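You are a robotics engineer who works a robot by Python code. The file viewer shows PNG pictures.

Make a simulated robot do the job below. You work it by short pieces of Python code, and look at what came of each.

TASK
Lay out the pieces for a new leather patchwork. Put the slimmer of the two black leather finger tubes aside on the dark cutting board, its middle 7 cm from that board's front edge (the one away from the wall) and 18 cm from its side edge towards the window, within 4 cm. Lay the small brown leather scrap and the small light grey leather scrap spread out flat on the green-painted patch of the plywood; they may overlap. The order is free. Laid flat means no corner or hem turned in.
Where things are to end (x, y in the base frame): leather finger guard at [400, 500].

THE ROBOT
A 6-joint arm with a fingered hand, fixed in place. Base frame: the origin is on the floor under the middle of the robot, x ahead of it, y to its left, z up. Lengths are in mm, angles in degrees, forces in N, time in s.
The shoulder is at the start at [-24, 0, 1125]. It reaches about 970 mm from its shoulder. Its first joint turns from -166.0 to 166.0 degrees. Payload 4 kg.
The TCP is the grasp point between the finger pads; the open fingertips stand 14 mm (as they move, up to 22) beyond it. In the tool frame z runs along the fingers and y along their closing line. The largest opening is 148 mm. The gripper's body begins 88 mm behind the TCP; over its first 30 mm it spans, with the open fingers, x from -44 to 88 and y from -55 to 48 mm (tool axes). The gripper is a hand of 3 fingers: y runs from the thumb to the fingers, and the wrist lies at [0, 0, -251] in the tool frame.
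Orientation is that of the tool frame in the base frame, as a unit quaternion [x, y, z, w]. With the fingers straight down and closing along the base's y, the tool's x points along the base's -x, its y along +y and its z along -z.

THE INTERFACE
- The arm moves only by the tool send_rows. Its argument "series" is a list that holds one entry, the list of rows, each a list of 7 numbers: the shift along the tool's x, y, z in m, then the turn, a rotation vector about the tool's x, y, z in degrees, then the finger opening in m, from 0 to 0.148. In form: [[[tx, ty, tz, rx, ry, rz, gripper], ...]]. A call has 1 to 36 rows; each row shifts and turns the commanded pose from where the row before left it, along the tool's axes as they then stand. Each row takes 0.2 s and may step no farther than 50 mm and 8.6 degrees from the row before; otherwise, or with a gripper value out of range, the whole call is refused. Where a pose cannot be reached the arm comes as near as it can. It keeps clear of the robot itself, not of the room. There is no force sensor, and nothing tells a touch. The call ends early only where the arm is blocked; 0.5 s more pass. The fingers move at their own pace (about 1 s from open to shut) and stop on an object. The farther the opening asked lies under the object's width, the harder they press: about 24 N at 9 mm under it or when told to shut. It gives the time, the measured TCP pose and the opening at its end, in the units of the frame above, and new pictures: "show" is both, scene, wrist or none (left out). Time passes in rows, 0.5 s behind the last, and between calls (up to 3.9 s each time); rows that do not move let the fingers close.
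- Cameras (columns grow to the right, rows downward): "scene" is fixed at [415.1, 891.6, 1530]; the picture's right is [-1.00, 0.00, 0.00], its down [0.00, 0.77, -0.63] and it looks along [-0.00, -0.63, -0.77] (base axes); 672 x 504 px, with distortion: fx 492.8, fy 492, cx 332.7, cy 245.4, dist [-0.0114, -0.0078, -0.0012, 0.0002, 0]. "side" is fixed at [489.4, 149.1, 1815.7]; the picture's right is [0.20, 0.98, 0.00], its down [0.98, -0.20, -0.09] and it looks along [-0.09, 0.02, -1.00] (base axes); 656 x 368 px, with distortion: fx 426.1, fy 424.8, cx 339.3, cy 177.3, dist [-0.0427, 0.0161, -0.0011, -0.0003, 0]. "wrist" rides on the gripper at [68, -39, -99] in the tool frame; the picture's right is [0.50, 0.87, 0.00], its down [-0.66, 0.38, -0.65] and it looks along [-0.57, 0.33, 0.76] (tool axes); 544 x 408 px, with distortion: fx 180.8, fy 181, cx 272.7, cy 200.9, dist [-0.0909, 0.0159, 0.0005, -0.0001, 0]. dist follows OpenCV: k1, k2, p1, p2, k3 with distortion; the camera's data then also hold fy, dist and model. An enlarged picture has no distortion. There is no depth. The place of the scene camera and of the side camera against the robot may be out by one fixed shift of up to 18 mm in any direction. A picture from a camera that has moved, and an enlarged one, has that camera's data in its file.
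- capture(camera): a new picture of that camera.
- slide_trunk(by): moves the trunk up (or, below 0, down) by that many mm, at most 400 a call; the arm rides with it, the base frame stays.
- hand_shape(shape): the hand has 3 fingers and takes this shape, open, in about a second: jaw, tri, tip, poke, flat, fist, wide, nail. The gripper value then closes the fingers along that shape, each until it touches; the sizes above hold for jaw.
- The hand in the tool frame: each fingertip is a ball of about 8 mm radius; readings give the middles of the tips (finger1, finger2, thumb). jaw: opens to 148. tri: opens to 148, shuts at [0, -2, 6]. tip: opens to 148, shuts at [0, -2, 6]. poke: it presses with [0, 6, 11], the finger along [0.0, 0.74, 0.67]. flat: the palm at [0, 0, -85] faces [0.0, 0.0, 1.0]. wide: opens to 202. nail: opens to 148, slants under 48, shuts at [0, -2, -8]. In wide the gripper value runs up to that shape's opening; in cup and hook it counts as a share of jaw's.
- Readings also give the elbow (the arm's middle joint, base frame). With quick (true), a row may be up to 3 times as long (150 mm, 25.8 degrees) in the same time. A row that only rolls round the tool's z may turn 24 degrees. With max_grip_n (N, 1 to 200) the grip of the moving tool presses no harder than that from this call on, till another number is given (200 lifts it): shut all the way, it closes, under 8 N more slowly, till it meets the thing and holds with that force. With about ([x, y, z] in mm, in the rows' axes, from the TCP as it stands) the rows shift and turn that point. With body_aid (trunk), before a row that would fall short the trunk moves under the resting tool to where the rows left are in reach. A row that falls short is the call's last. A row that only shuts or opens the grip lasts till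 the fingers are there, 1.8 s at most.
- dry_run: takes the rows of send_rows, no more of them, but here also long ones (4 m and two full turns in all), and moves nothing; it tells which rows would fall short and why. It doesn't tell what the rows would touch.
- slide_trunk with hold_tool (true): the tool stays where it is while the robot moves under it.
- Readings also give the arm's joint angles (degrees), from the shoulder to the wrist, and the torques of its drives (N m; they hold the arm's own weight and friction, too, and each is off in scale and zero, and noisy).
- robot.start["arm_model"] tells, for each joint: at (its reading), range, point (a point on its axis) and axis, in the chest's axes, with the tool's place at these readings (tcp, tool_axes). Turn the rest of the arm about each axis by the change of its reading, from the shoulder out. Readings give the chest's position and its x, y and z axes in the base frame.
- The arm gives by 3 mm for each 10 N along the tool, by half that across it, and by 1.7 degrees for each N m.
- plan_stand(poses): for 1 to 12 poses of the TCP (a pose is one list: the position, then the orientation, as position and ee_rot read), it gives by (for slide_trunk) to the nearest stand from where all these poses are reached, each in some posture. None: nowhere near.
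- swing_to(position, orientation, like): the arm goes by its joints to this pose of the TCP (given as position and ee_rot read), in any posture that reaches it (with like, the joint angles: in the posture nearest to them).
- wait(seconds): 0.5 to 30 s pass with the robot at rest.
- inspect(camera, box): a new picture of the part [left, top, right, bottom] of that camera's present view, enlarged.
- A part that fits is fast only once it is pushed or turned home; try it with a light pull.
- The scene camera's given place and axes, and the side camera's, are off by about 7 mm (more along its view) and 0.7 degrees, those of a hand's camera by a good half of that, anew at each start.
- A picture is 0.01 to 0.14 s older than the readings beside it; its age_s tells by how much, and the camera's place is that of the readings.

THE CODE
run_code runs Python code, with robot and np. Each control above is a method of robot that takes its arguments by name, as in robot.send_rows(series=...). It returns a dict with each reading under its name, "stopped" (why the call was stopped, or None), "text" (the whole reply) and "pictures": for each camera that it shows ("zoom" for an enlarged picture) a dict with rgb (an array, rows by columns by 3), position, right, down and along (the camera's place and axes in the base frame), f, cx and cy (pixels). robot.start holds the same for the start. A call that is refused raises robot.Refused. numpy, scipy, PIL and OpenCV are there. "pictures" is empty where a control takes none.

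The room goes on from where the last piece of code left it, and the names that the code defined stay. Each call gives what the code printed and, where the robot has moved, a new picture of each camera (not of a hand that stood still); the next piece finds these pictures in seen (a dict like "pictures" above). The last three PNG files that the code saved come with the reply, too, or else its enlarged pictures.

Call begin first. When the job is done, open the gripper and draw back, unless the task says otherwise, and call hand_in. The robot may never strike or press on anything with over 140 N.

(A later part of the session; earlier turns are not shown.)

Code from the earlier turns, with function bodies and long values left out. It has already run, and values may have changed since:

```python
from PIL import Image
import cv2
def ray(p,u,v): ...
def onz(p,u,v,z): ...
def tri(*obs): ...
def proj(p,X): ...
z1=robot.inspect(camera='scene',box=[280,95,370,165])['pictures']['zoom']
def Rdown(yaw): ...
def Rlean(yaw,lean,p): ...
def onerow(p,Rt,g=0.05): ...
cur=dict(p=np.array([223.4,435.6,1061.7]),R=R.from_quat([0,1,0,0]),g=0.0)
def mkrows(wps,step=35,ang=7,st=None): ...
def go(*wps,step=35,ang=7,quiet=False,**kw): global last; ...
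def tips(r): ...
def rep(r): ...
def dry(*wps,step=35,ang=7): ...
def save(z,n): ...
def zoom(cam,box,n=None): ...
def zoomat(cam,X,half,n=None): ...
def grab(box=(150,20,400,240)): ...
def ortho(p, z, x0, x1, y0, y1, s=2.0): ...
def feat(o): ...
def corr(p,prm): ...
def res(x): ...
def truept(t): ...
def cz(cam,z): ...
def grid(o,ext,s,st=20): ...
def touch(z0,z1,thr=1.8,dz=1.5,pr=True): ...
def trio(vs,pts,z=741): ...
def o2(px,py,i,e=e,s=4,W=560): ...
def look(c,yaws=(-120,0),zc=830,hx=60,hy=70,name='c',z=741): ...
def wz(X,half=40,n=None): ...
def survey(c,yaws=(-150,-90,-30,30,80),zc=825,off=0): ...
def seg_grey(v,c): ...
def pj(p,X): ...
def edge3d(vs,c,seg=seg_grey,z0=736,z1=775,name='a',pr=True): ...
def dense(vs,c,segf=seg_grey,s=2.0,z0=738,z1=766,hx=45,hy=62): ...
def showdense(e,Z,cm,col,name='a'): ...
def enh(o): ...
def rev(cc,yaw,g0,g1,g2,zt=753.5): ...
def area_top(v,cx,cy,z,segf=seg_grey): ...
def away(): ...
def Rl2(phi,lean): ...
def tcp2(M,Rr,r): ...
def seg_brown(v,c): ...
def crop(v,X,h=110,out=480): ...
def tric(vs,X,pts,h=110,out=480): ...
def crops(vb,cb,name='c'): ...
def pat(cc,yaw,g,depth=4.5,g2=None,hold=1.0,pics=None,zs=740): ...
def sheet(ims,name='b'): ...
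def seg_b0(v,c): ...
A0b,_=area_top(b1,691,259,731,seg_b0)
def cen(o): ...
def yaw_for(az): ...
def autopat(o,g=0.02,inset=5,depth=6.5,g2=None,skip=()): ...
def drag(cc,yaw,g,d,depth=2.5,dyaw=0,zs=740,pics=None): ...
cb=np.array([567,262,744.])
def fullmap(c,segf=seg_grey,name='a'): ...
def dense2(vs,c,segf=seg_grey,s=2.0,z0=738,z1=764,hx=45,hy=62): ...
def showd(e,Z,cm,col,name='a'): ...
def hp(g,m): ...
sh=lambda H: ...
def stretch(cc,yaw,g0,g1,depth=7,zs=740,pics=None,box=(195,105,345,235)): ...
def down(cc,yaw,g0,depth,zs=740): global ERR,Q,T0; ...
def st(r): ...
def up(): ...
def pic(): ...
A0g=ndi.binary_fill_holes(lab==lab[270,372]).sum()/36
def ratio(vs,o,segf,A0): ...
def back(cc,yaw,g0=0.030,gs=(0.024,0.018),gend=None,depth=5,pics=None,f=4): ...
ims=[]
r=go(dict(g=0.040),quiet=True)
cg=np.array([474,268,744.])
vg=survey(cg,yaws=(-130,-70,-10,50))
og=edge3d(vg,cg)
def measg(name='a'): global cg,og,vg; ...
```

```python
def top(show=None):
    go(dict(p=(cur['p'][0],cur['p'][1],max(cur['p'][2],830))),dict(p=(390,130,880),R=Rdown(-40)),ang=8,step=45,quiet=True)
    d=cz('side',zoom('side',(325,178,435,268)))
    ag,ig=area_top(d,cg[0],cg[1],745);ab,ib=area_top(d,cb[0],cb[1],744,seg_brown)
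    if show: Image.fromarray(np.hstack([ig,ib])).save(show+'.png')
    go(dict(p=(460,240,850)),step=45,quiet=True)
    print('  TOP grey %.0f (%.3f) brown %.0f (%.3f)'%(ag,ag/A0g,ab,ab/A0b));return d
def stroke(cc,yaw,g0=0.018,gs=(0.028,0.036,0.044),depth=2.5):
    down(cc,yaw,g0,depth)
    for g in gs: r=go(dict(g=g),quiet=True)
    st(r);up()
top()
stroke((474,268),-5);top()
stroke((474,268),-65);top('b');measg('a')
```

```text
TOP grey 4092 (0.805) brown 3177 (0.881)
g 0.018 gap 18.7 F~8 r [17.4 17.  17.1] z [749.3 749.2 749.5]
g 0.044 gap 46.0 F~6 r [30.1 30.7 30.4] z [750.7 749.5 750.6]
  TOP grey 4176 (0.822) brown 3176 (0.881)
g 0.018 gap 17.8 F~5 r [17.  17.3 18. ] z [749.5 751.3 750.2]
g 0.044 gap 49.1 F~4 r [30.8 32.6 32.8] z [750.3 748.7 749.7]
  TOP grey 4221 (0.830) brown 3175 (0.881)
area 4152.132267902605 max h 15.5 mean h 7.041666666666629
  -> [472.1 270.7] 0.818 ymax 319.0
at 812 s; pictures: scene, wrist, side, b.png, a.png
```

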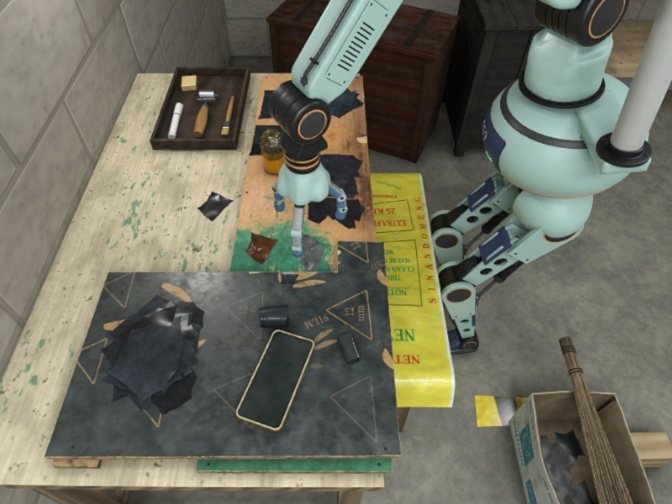

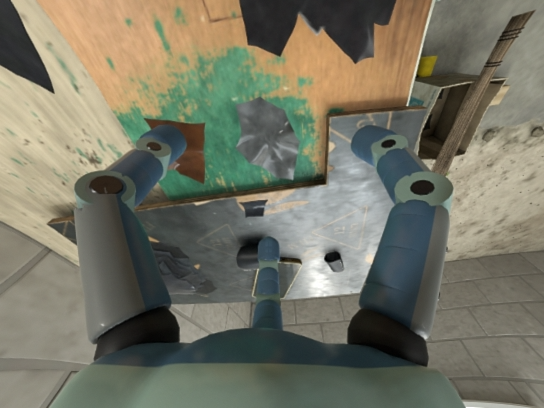

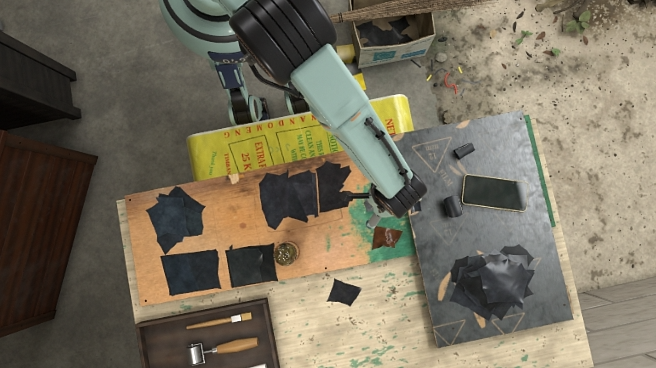

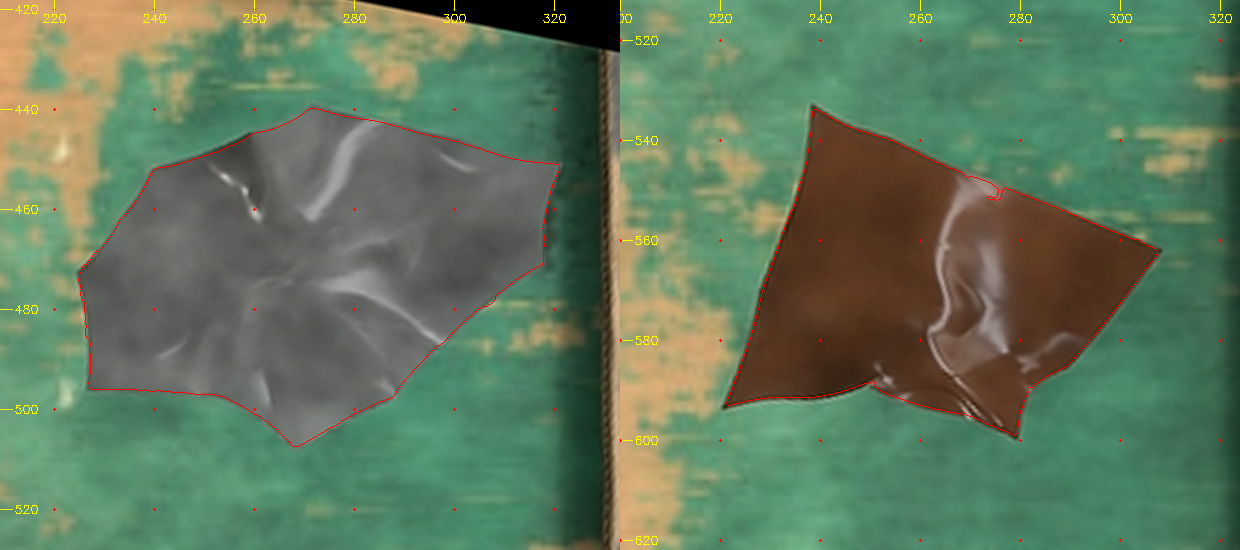

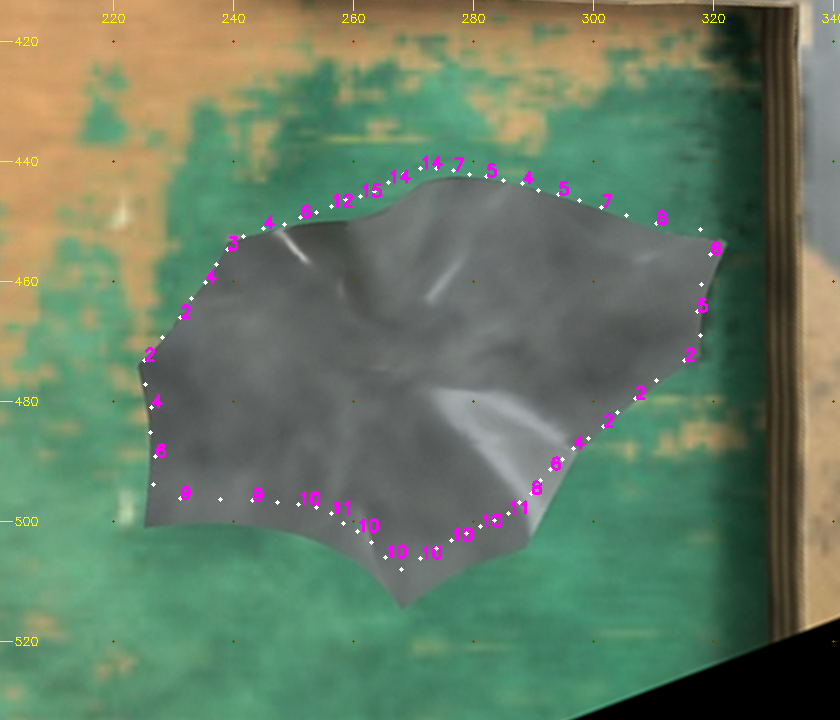

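```python
outs=[];cl=[]
e1=(450,500,238,300)
for yaw in (50,-30,-100,-170):
    go(dict(p=(473,269,778),R=Rdown(yaw),g=0.1),ang=8.4,quiet=True,max_grip_n=200);robot.wait(seconds=0.5)
    z=wz((475,268,746),45);cl.append(z)
    o_=ortho(z,746,*e1,s=10).astype(np.float32).mean(2);g=cv2.GaussianBlur(o_,(0,0),2);b=cv2.GaussianBlur(o_,(0,0),35)
    outs.append(grid(np.dstack([np.clip(128+(g-b)*11,0,255).astype(np.uint8)]*3),e1,10,10))
Image.fromarray(np.vstack([np.hstack(outs[:2]),np.hstack(outs[2:])])).save('a.png')
e2=(412,462,-145,-83)
o_=ortho(cz('scene',z1),741,*e2,s=10).astype(np.float32).mean(2);g=cv2.GaussianBlur(o_,(0,0),3);b=cv2.GaussianBlur(o_,(0,0),35)
Image.fromarray(grid(np.dstack([np.clip(128+(g-b)*14,0,255).astype(np.uint8)]*3),e2,10,10)).save('b.png')
```

```text
at 821 s; pictures: scene, wrist, side, a.png, b.png
```

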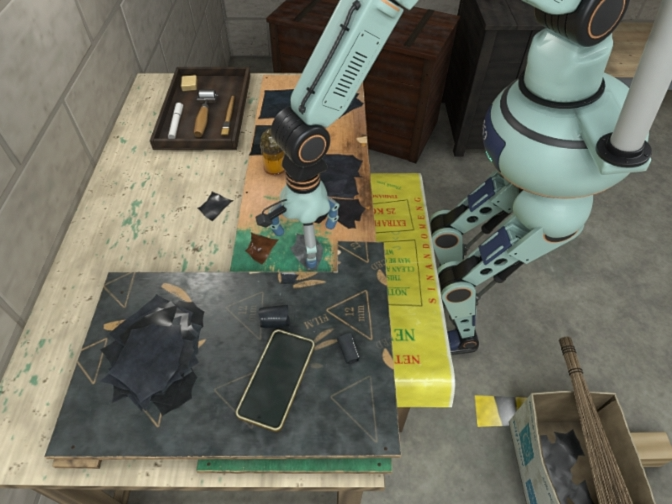

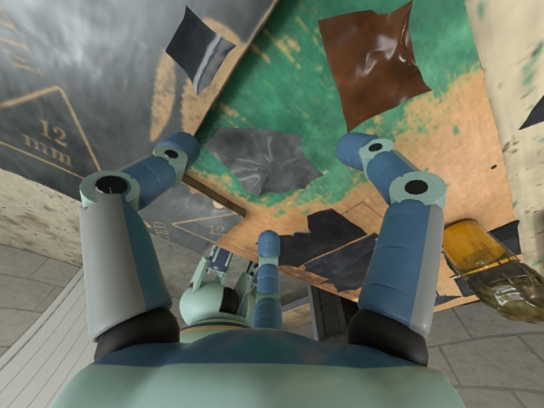

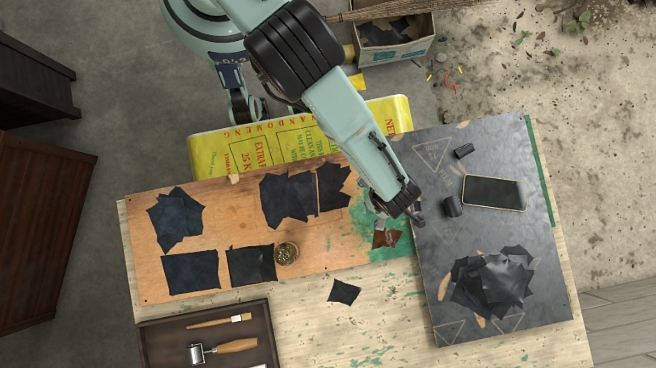

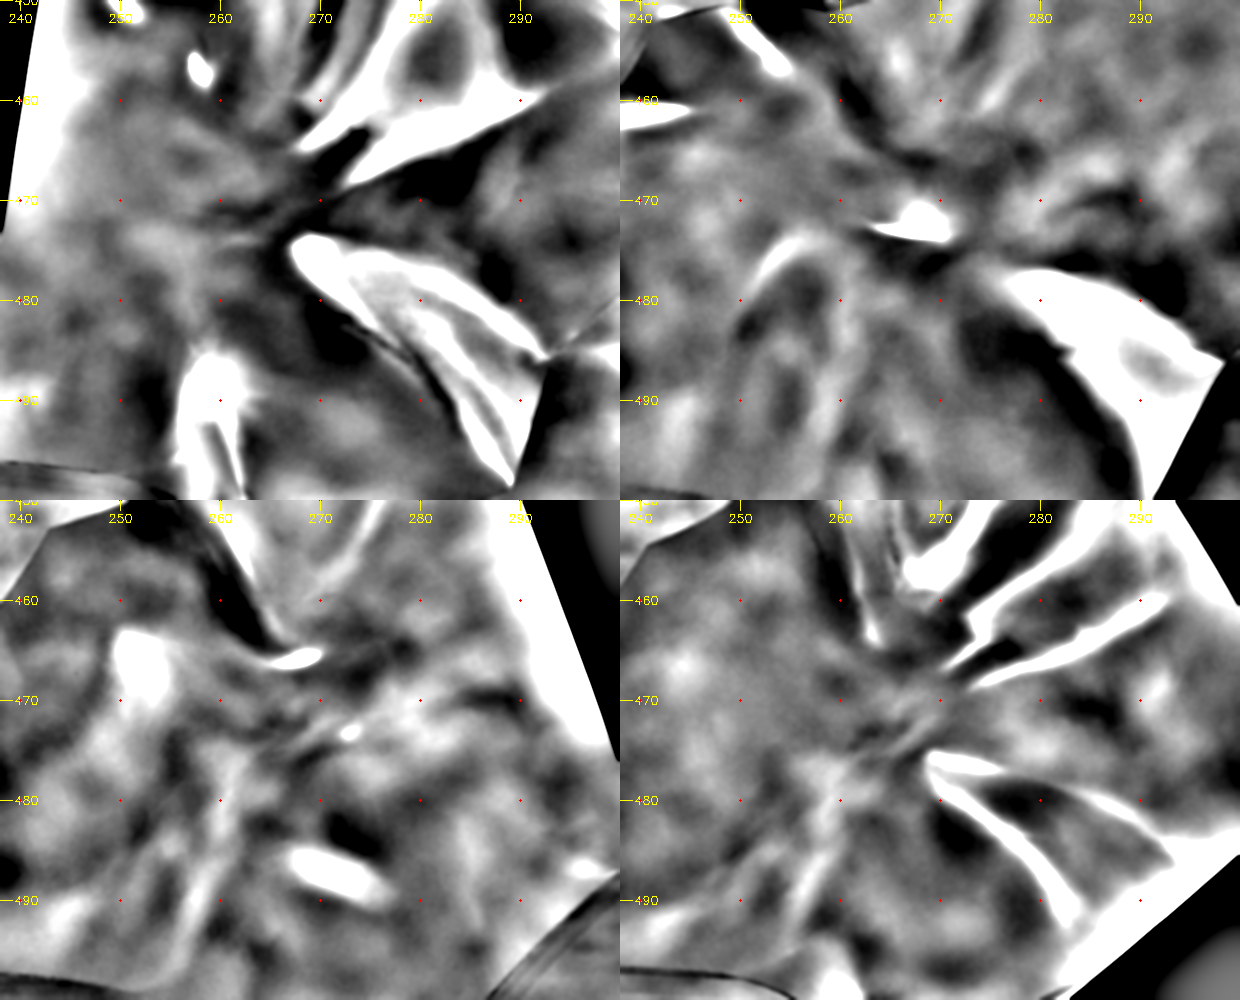

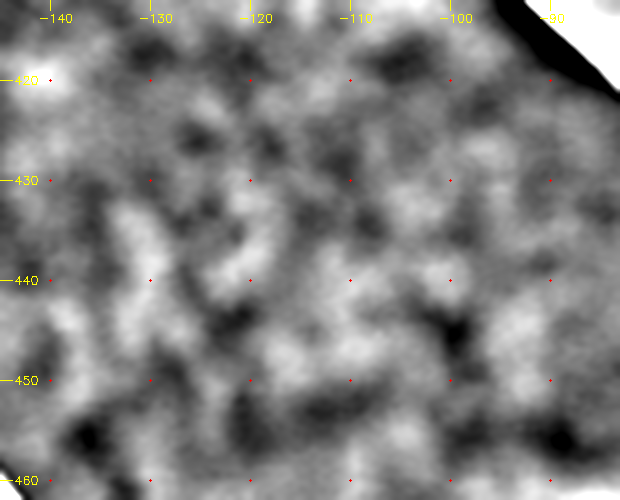

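```python
def rub(X,az,g0=0.010,gs=(0.019,0.027,0.035),depth=5,pics=None,start=0):
    r0=7.5+520*g0;d=np.array([np.cos(np.radians(az)),np.sin(np.radians(az))]);cc=np.array(X[:2])-(r0-start)*d
    down(tuple(cc),round(yaw_for(az)),g0,depth)
    if pics is not None: pics.append(pic())
    for g in gs: r=go(dict(g=g),quiet=True)
    st(r)
    if pics is not None: pics.append(pic())
    up()
ims=[]
rub((473,266),25,pics=ims);sheet(ims,'a');d=top('b')
```

```text
g 0.01 gap 10.8 F~12 r [12.9 12.8 13.2] z [747.4 748.4 748.8]
g 0.035 gap 40.4 F~13 r [26.2 26.6 30.9] z [749.7 750.8 749.2]
  TOP grey 4153 (0.817) brown 3176 (0.881)
at 837 s; pictures: scene, wrist, side, a.png, b.png
```

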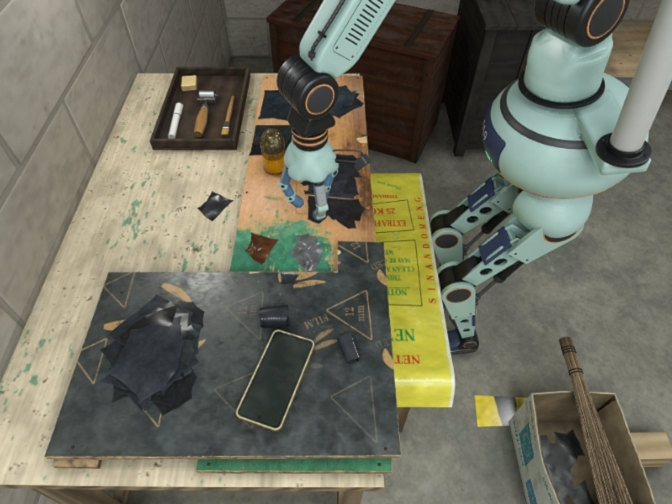

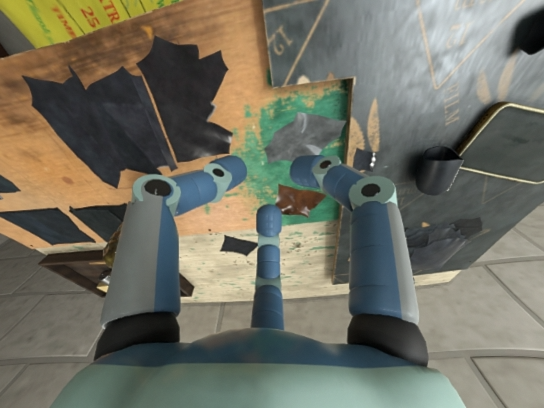

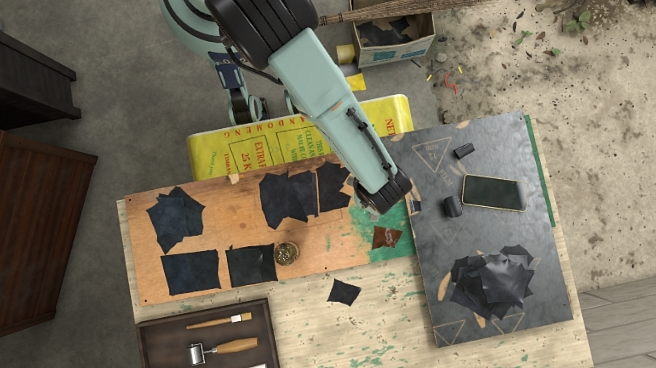

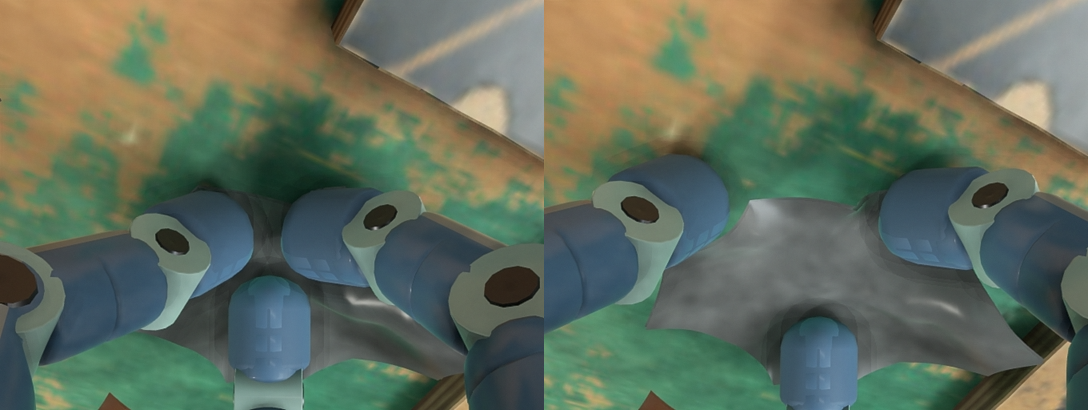

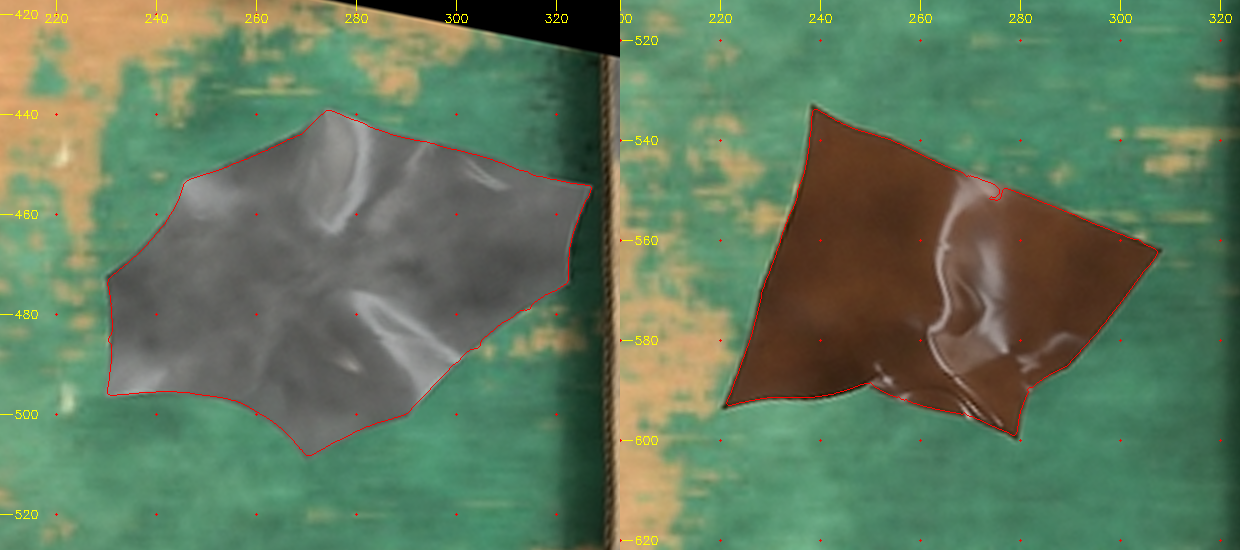

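```python
ims=[]
rub((473.5,271),205,gs=(0.018,0.026),pics=ims,depth=6);sheet(ims,'a');d=top('b')
```

```text
g 0.01 gap 9.9 F~12 r [12.4 11.7 12.9] z [748.1 748.7 748.7]
g 0.026 gap 25.7 F~9 r [15.4 15.6 15.9] z [748.8 748.9 748.6]
  TOP grey 4245 (0.835) brown 3176 (0.881)
at 849 s; pictures: scene, wrist, side, a.png, b.png
```

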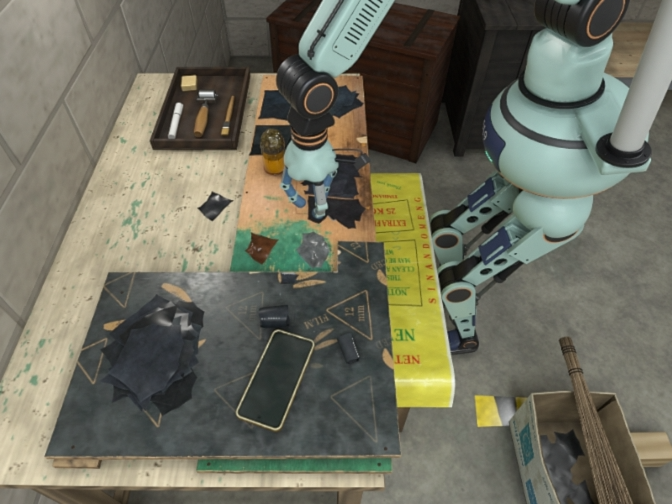

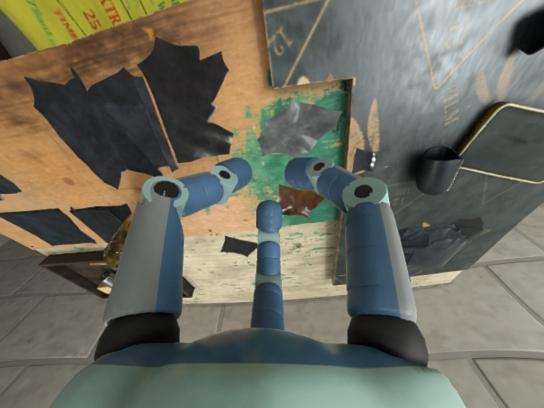

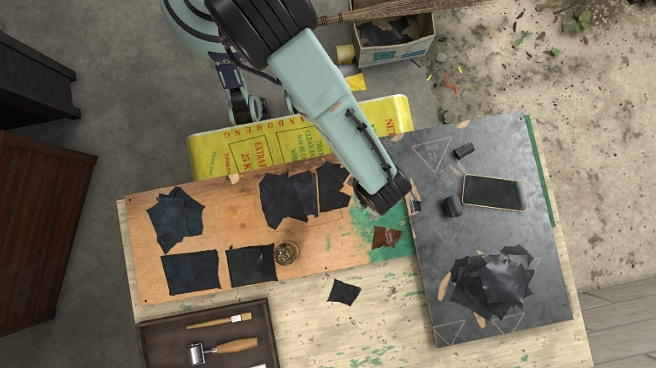

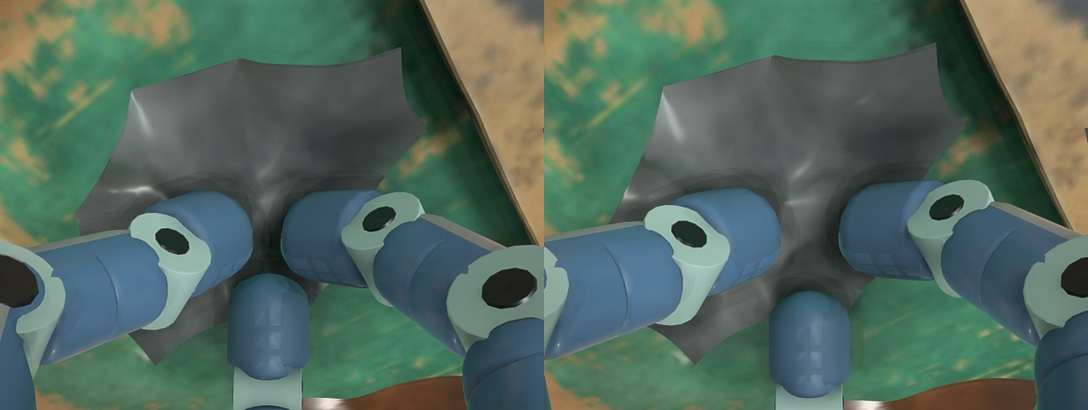

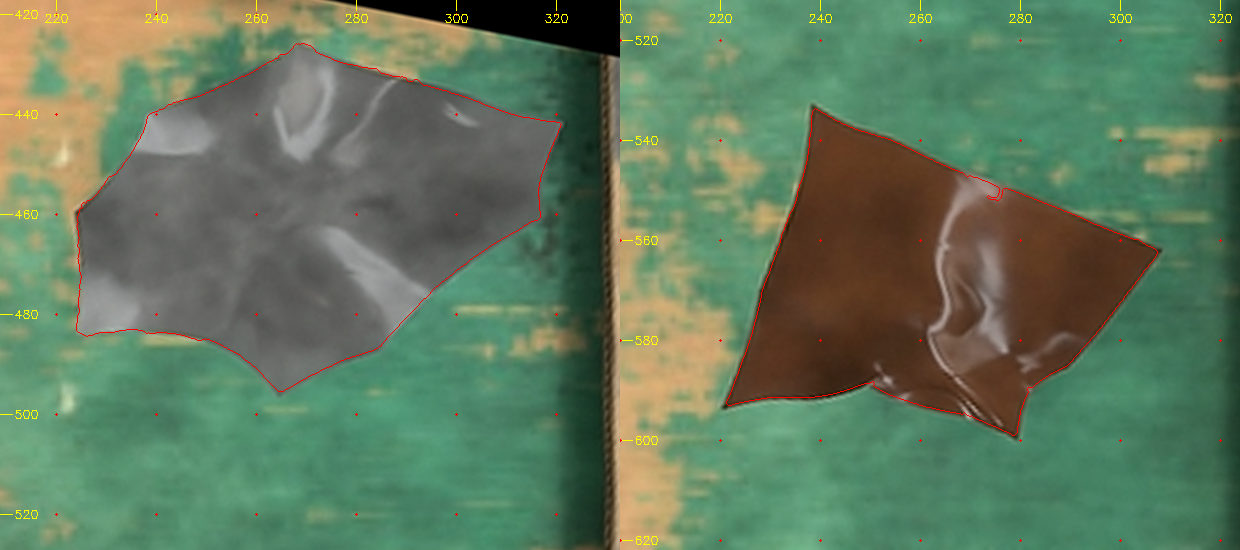

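```python
def down2(X,phi,g0,depth,lean=14):
    global Q,T0,ERR
    Rr=Rl2(phi,lean);r0=7.5+520*g0;M=np.array([X[0],X[1],749.])
    go(dict(p=(cur['p'][0],cur['p'][1],max(cur['p'][2],800))),quiet=True)
    go(dict(p=tcp2(M+[0,0,40],Rr,r0),R=Rr,g=g0),dict(n=2),ang=8,quiet=True,max_grip_n=200)
    r=go(dict(p=tcp2(M+[0,0,18],Rr,r0)),step=8,quiet=True,max_grip_n=1);ERR=np.array(r['position'])-cur['p'];T0=r['joint torques'][1];Q=M[:2]
    r=go(dict(p=tcp2(M,Rr,r0)-ERR,step=4),dict(p=tcp2(M-[0,0,depth],Rr,r0)-ERR,step=2),quiet=True);st(r)
def up2(): go(dict(p=(cur['p'][0],cur['p'][1],764),step=4),dict(p=(cur['p'][0],cur['p'][1],800),step=10),quiet=True)
cg=np.array([459,267,744.]);ims=[]
down2((460,266),-65,0.010,14);ims.append(pic())
for g in (0.022,0.031,0.040):
    r=go(dict(g=g),quiet=True);st(r);ims.append(pic())
up2();sheet(ims,'a');d=top('b')
```

```text
g 0.01 gap 11.2 F~27 r [12.  13.7 11.6] z [748.9 753.  748.6]
g 0.022 gap 24.2 F~26 r [15.2 19.8 13.3] z [748.6 752.5 748.8]
g 0.031 gap 32.0 F~29 r [17.2 23.5 19.3] z [749.8 754.6 749.9]
g 0.04 gap 38.3 F~25 r [19.8 28.2 18.9] z [748.5 754.6 749.4]
  TOP grey 4182 (0.823) brown 3174 (0.880)
at 864 s; pictures: scene, wrist, side, a.png, b.png
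```

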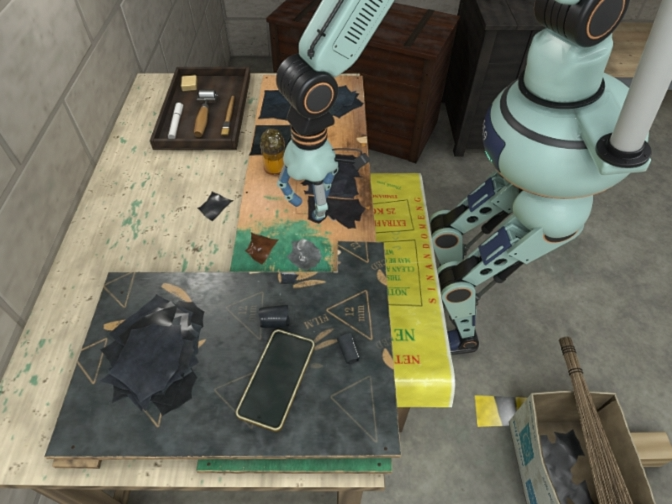

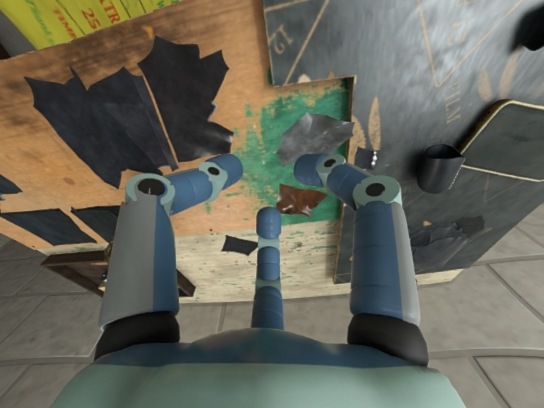

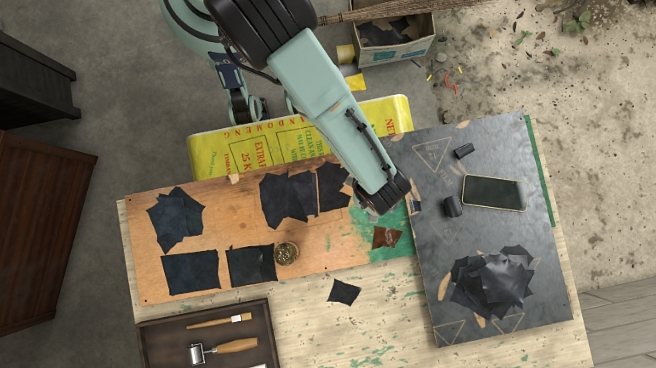

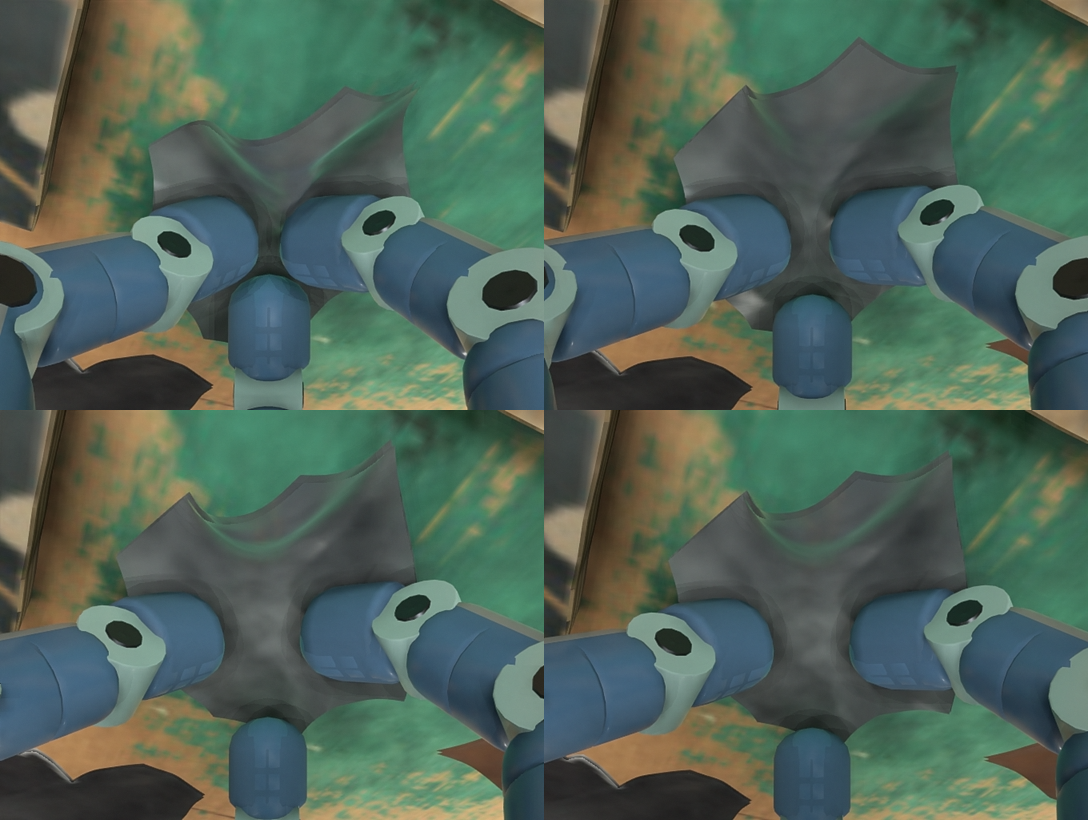

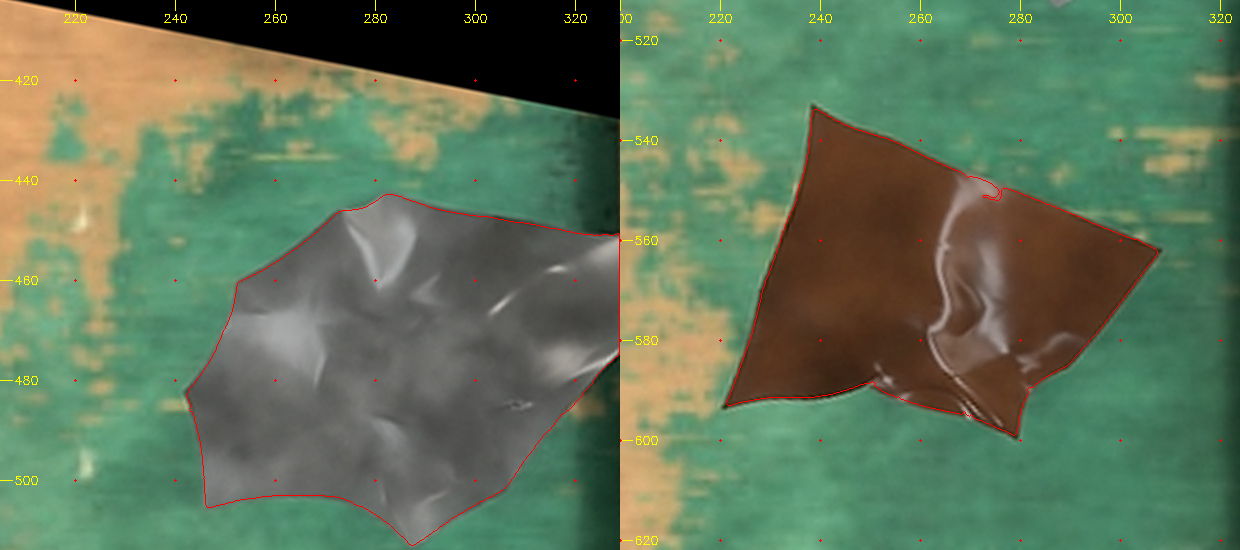

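```python
drag((479,282),-55,0.028,np.array([0,-25]),depth=2.5)
cg=np.array([478,264,744.]);d=top('b');measg('a')
```

```text
drag F~7 [477.5 280.9 750.7 498.1 250.9 750.7 461.5 246.5 750.4]
  TOP grey 4224 (0.831) brown 3176 (0.881)
area 4191.483085753396 max h 25.0 mean h 6.333333333333371
  -> [477.3 259.1] 0.825 ymax 304.0
at 885 s; pictures: scene, wrist, side, b.png, a.png
```

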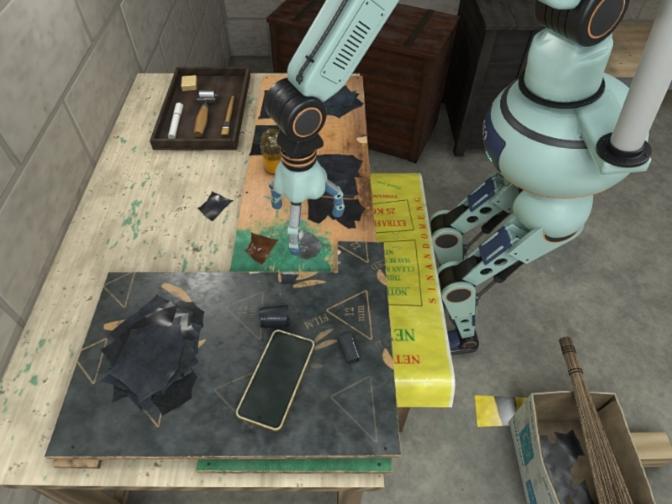

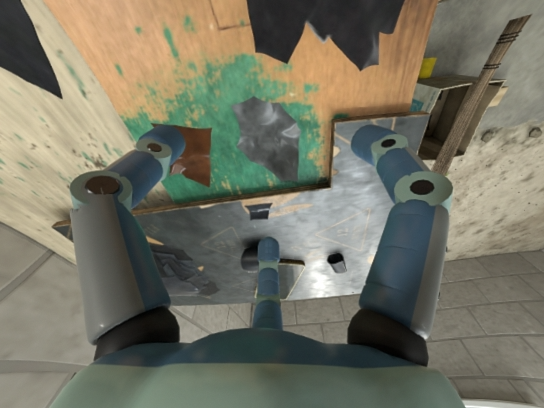

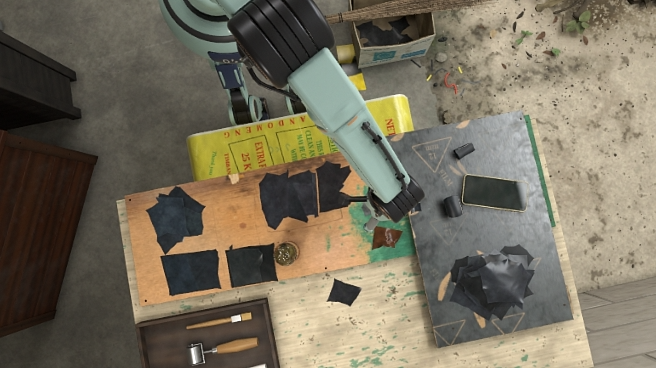

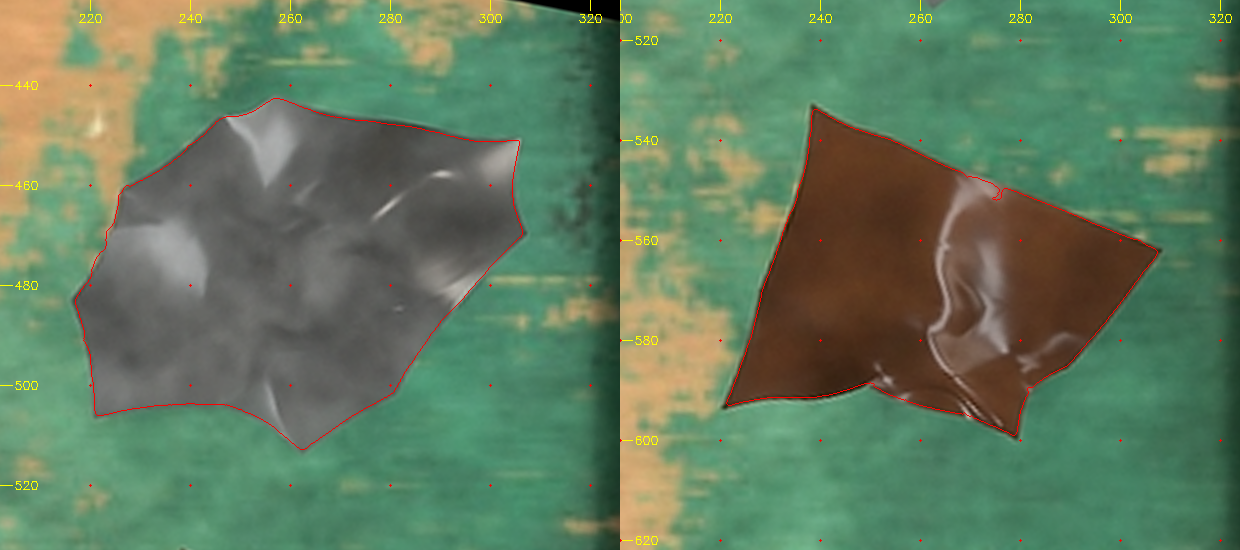

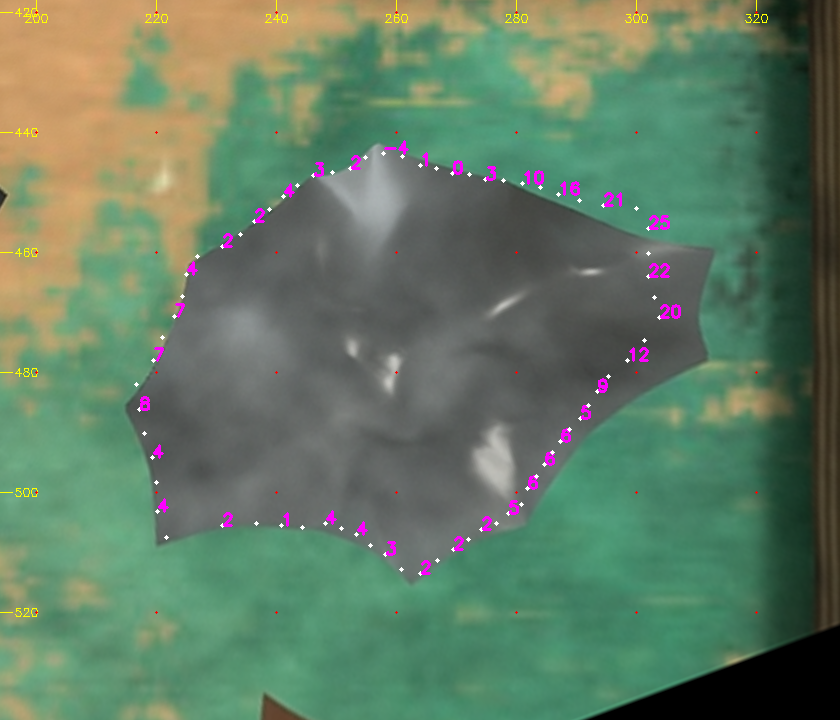

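```python
ims=[]
down((472,268),round(yaw_for(112)),0.028,3);ims.append(pic())
for g in (0.038,0.046):
    r=go(dict(g=g),quiet=True);st(r)
ims.append(pic());up();sheet(ims,'c')
d=top();measg('a')
```

```text
g 0.028 gap 27.9 F~7 r [21.8 22.5 21.7] z [750.2 750.8 750.3]
g 0.038 gap 39.9 F~5 r [27.4 25.8 26.2] z [749.8 750.1 748.8]
g 0.046 gap 53.8 F~5 r [32.8 34.3 38.5] z [750.8 751.3 749.3]
  TOP grey 4276 (0.841) brown 3176 (0.881)
area 4328.633541435003 max h 21.0 mean h 2.7708333333333712
  -> [475.2 260.7] 0.861 ymax 306.0
at 908 s; pictures: scene, wrist, side, c.png, a.png
```

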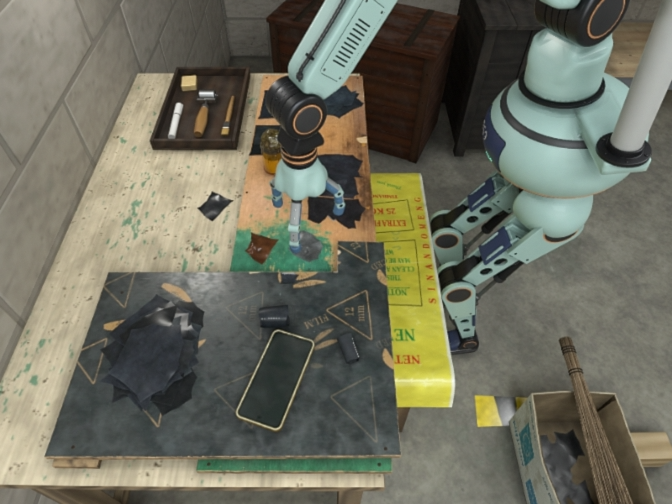

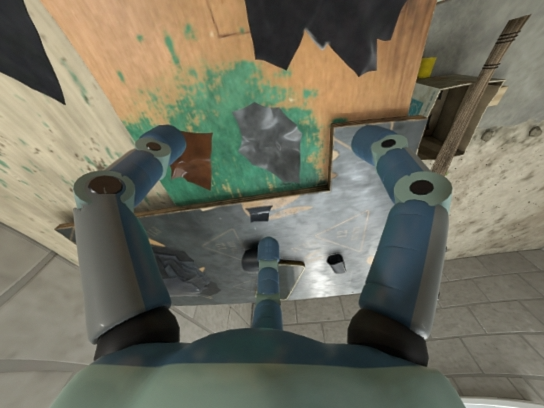

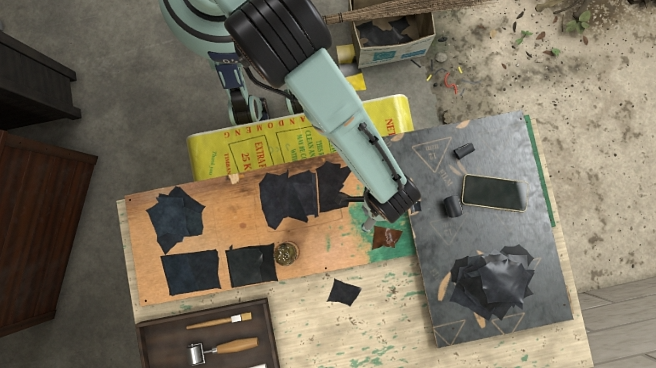

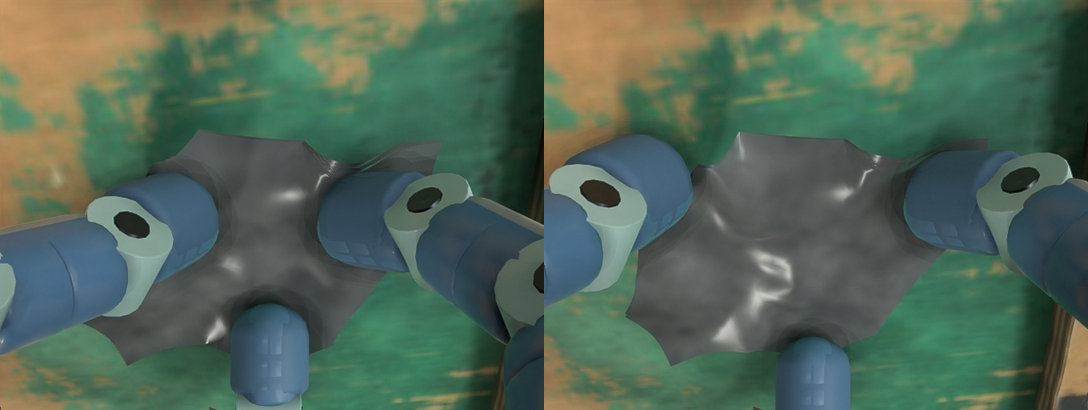

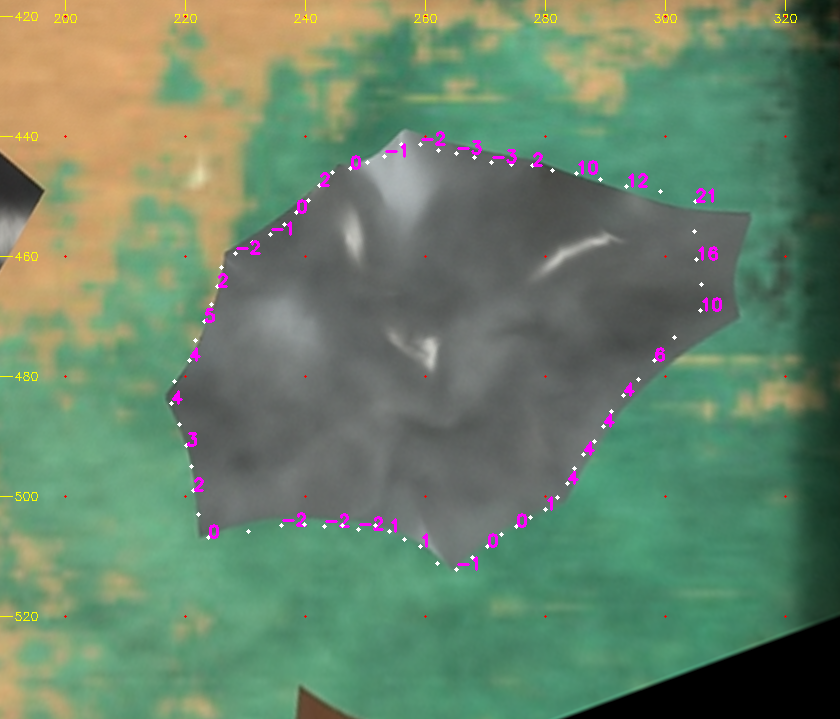

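```python
def pull(X,phi,gs=(0.022,0.031,0.040),g0=0.010,depth=12,pics=None):
    down2(X,phi,g0,depth)
    Rr=cur['R'];p0=cur['p'].copy();r0=7.5+520*g0
    if pics is not None: pics.append(pic())
    for g in gs:
        r=go(dict(g=g),quiet=True);st(r)
    if pics is not None: pics.append(pic())
    up2()
ims=[]
pull((472,271),28,gs=(0.022,0.031,0.040,0.050),pics=ims);sheet(ims,'c')
d=top('b')
```

```text
g 0.01 gap 11.8 F~24 r [12.6 13.9 12.2] z [750.4 754.4 750.5]
g 0.022 gap 23.0 F~22 r [13.9 17.9 13.9] z [751.3 753.9 750.6]
g 0.031 gap 30.5 F~26 r [19.  23.1 19.3] z [749.6 755.8 749.5]
g 0.04 gap 39.9 F~30 r [24.3 27.5 24.3] z [748.9 758.  749. ]
g 0.05 gap 53.1 F~28 r [33.9 30.2 28.6] z [750.1 760.2 751.1]
Traceback (most recent call last):
  File "code76", line 12, in <module>
    d=top('b')
  File "code69", line 6, in top
    if show: Image.fromarray(np.hstack([ig,ib])).save(show+'.png')
                             ~~~~~~~~~^^^^^^^^^
ValueError: all the input array dimensions except for the concatenation axis must match exactly, but along dimension 0, the array at index 0 has size 549 and the array at index 1 has size 550
at 923 s; pictures: scene, wrist, side, c.png
```

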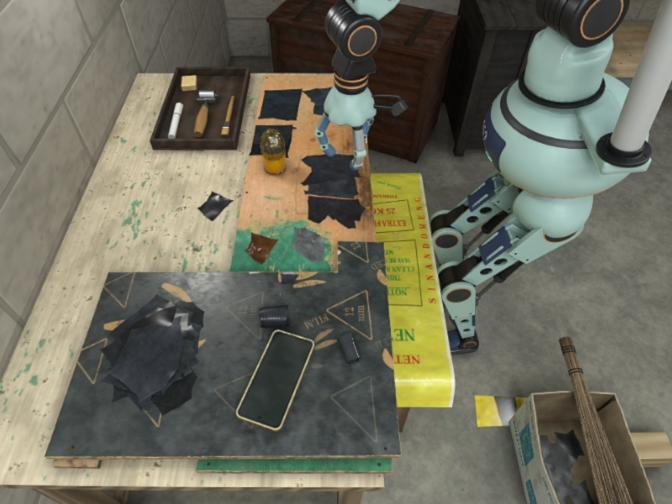

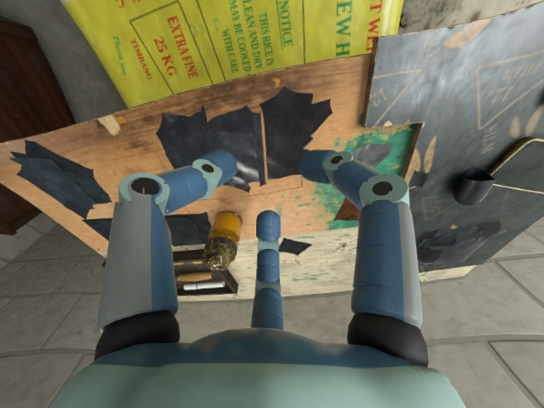

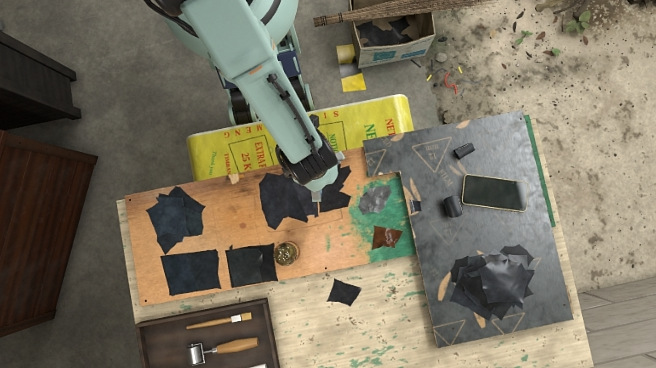

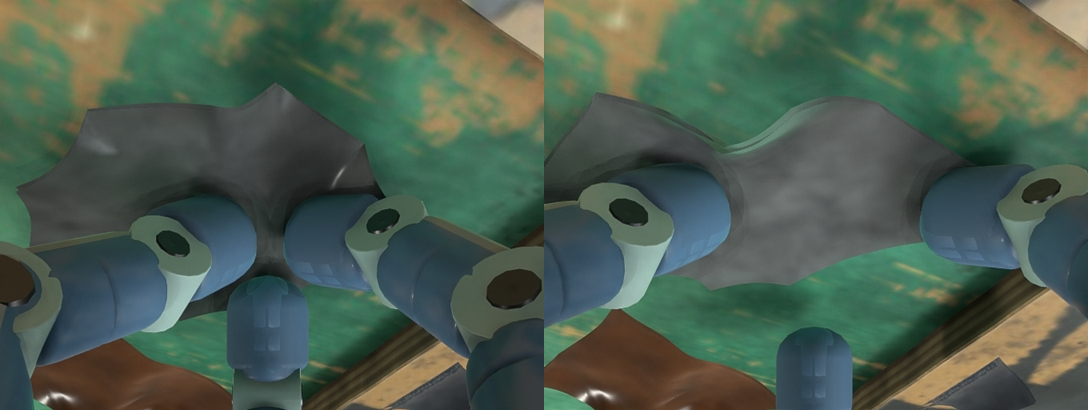

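```python
def top(show=None):
    go(dict(p=(cur['p'][0],cur['p'][1],max(cur['p'][2],830))),dict(p=(390,130,880),R=Rdown(-40)),ang=8,step=45,quiet=True)
    d=cz('side',zoom('side',(325,178,435,268)))
    ag,ig=area_top(d,round(cg[0]),round(cg[1]),745);ab,ib=area_top(d,round(cb[0]),round(cb[1]),744,seg_brown)
    if show: Image.fromarray(np.hstack([ig,ib])).save(show+'.png')
    go(dict(p=(460,240,850)),step=45,quiet=True)
    print('  TOP grey %.0f (%.3f) brown %.0f (%.3f)'%(ag,ag/A0g,ab,ab/A0b));return d
cg=np.array([470,255,744.]);d=top();measg('a')
```

```text
TOP grey 4250 (0.836) brown 3175 (0.881)
area 4290.426642706618 max h 14.5 mean h 5.451388888888914
  -> [470.4 253.9] 0.853 ymax 300.0
at 936 s; pictures: scene, wrist, side, a.png
```

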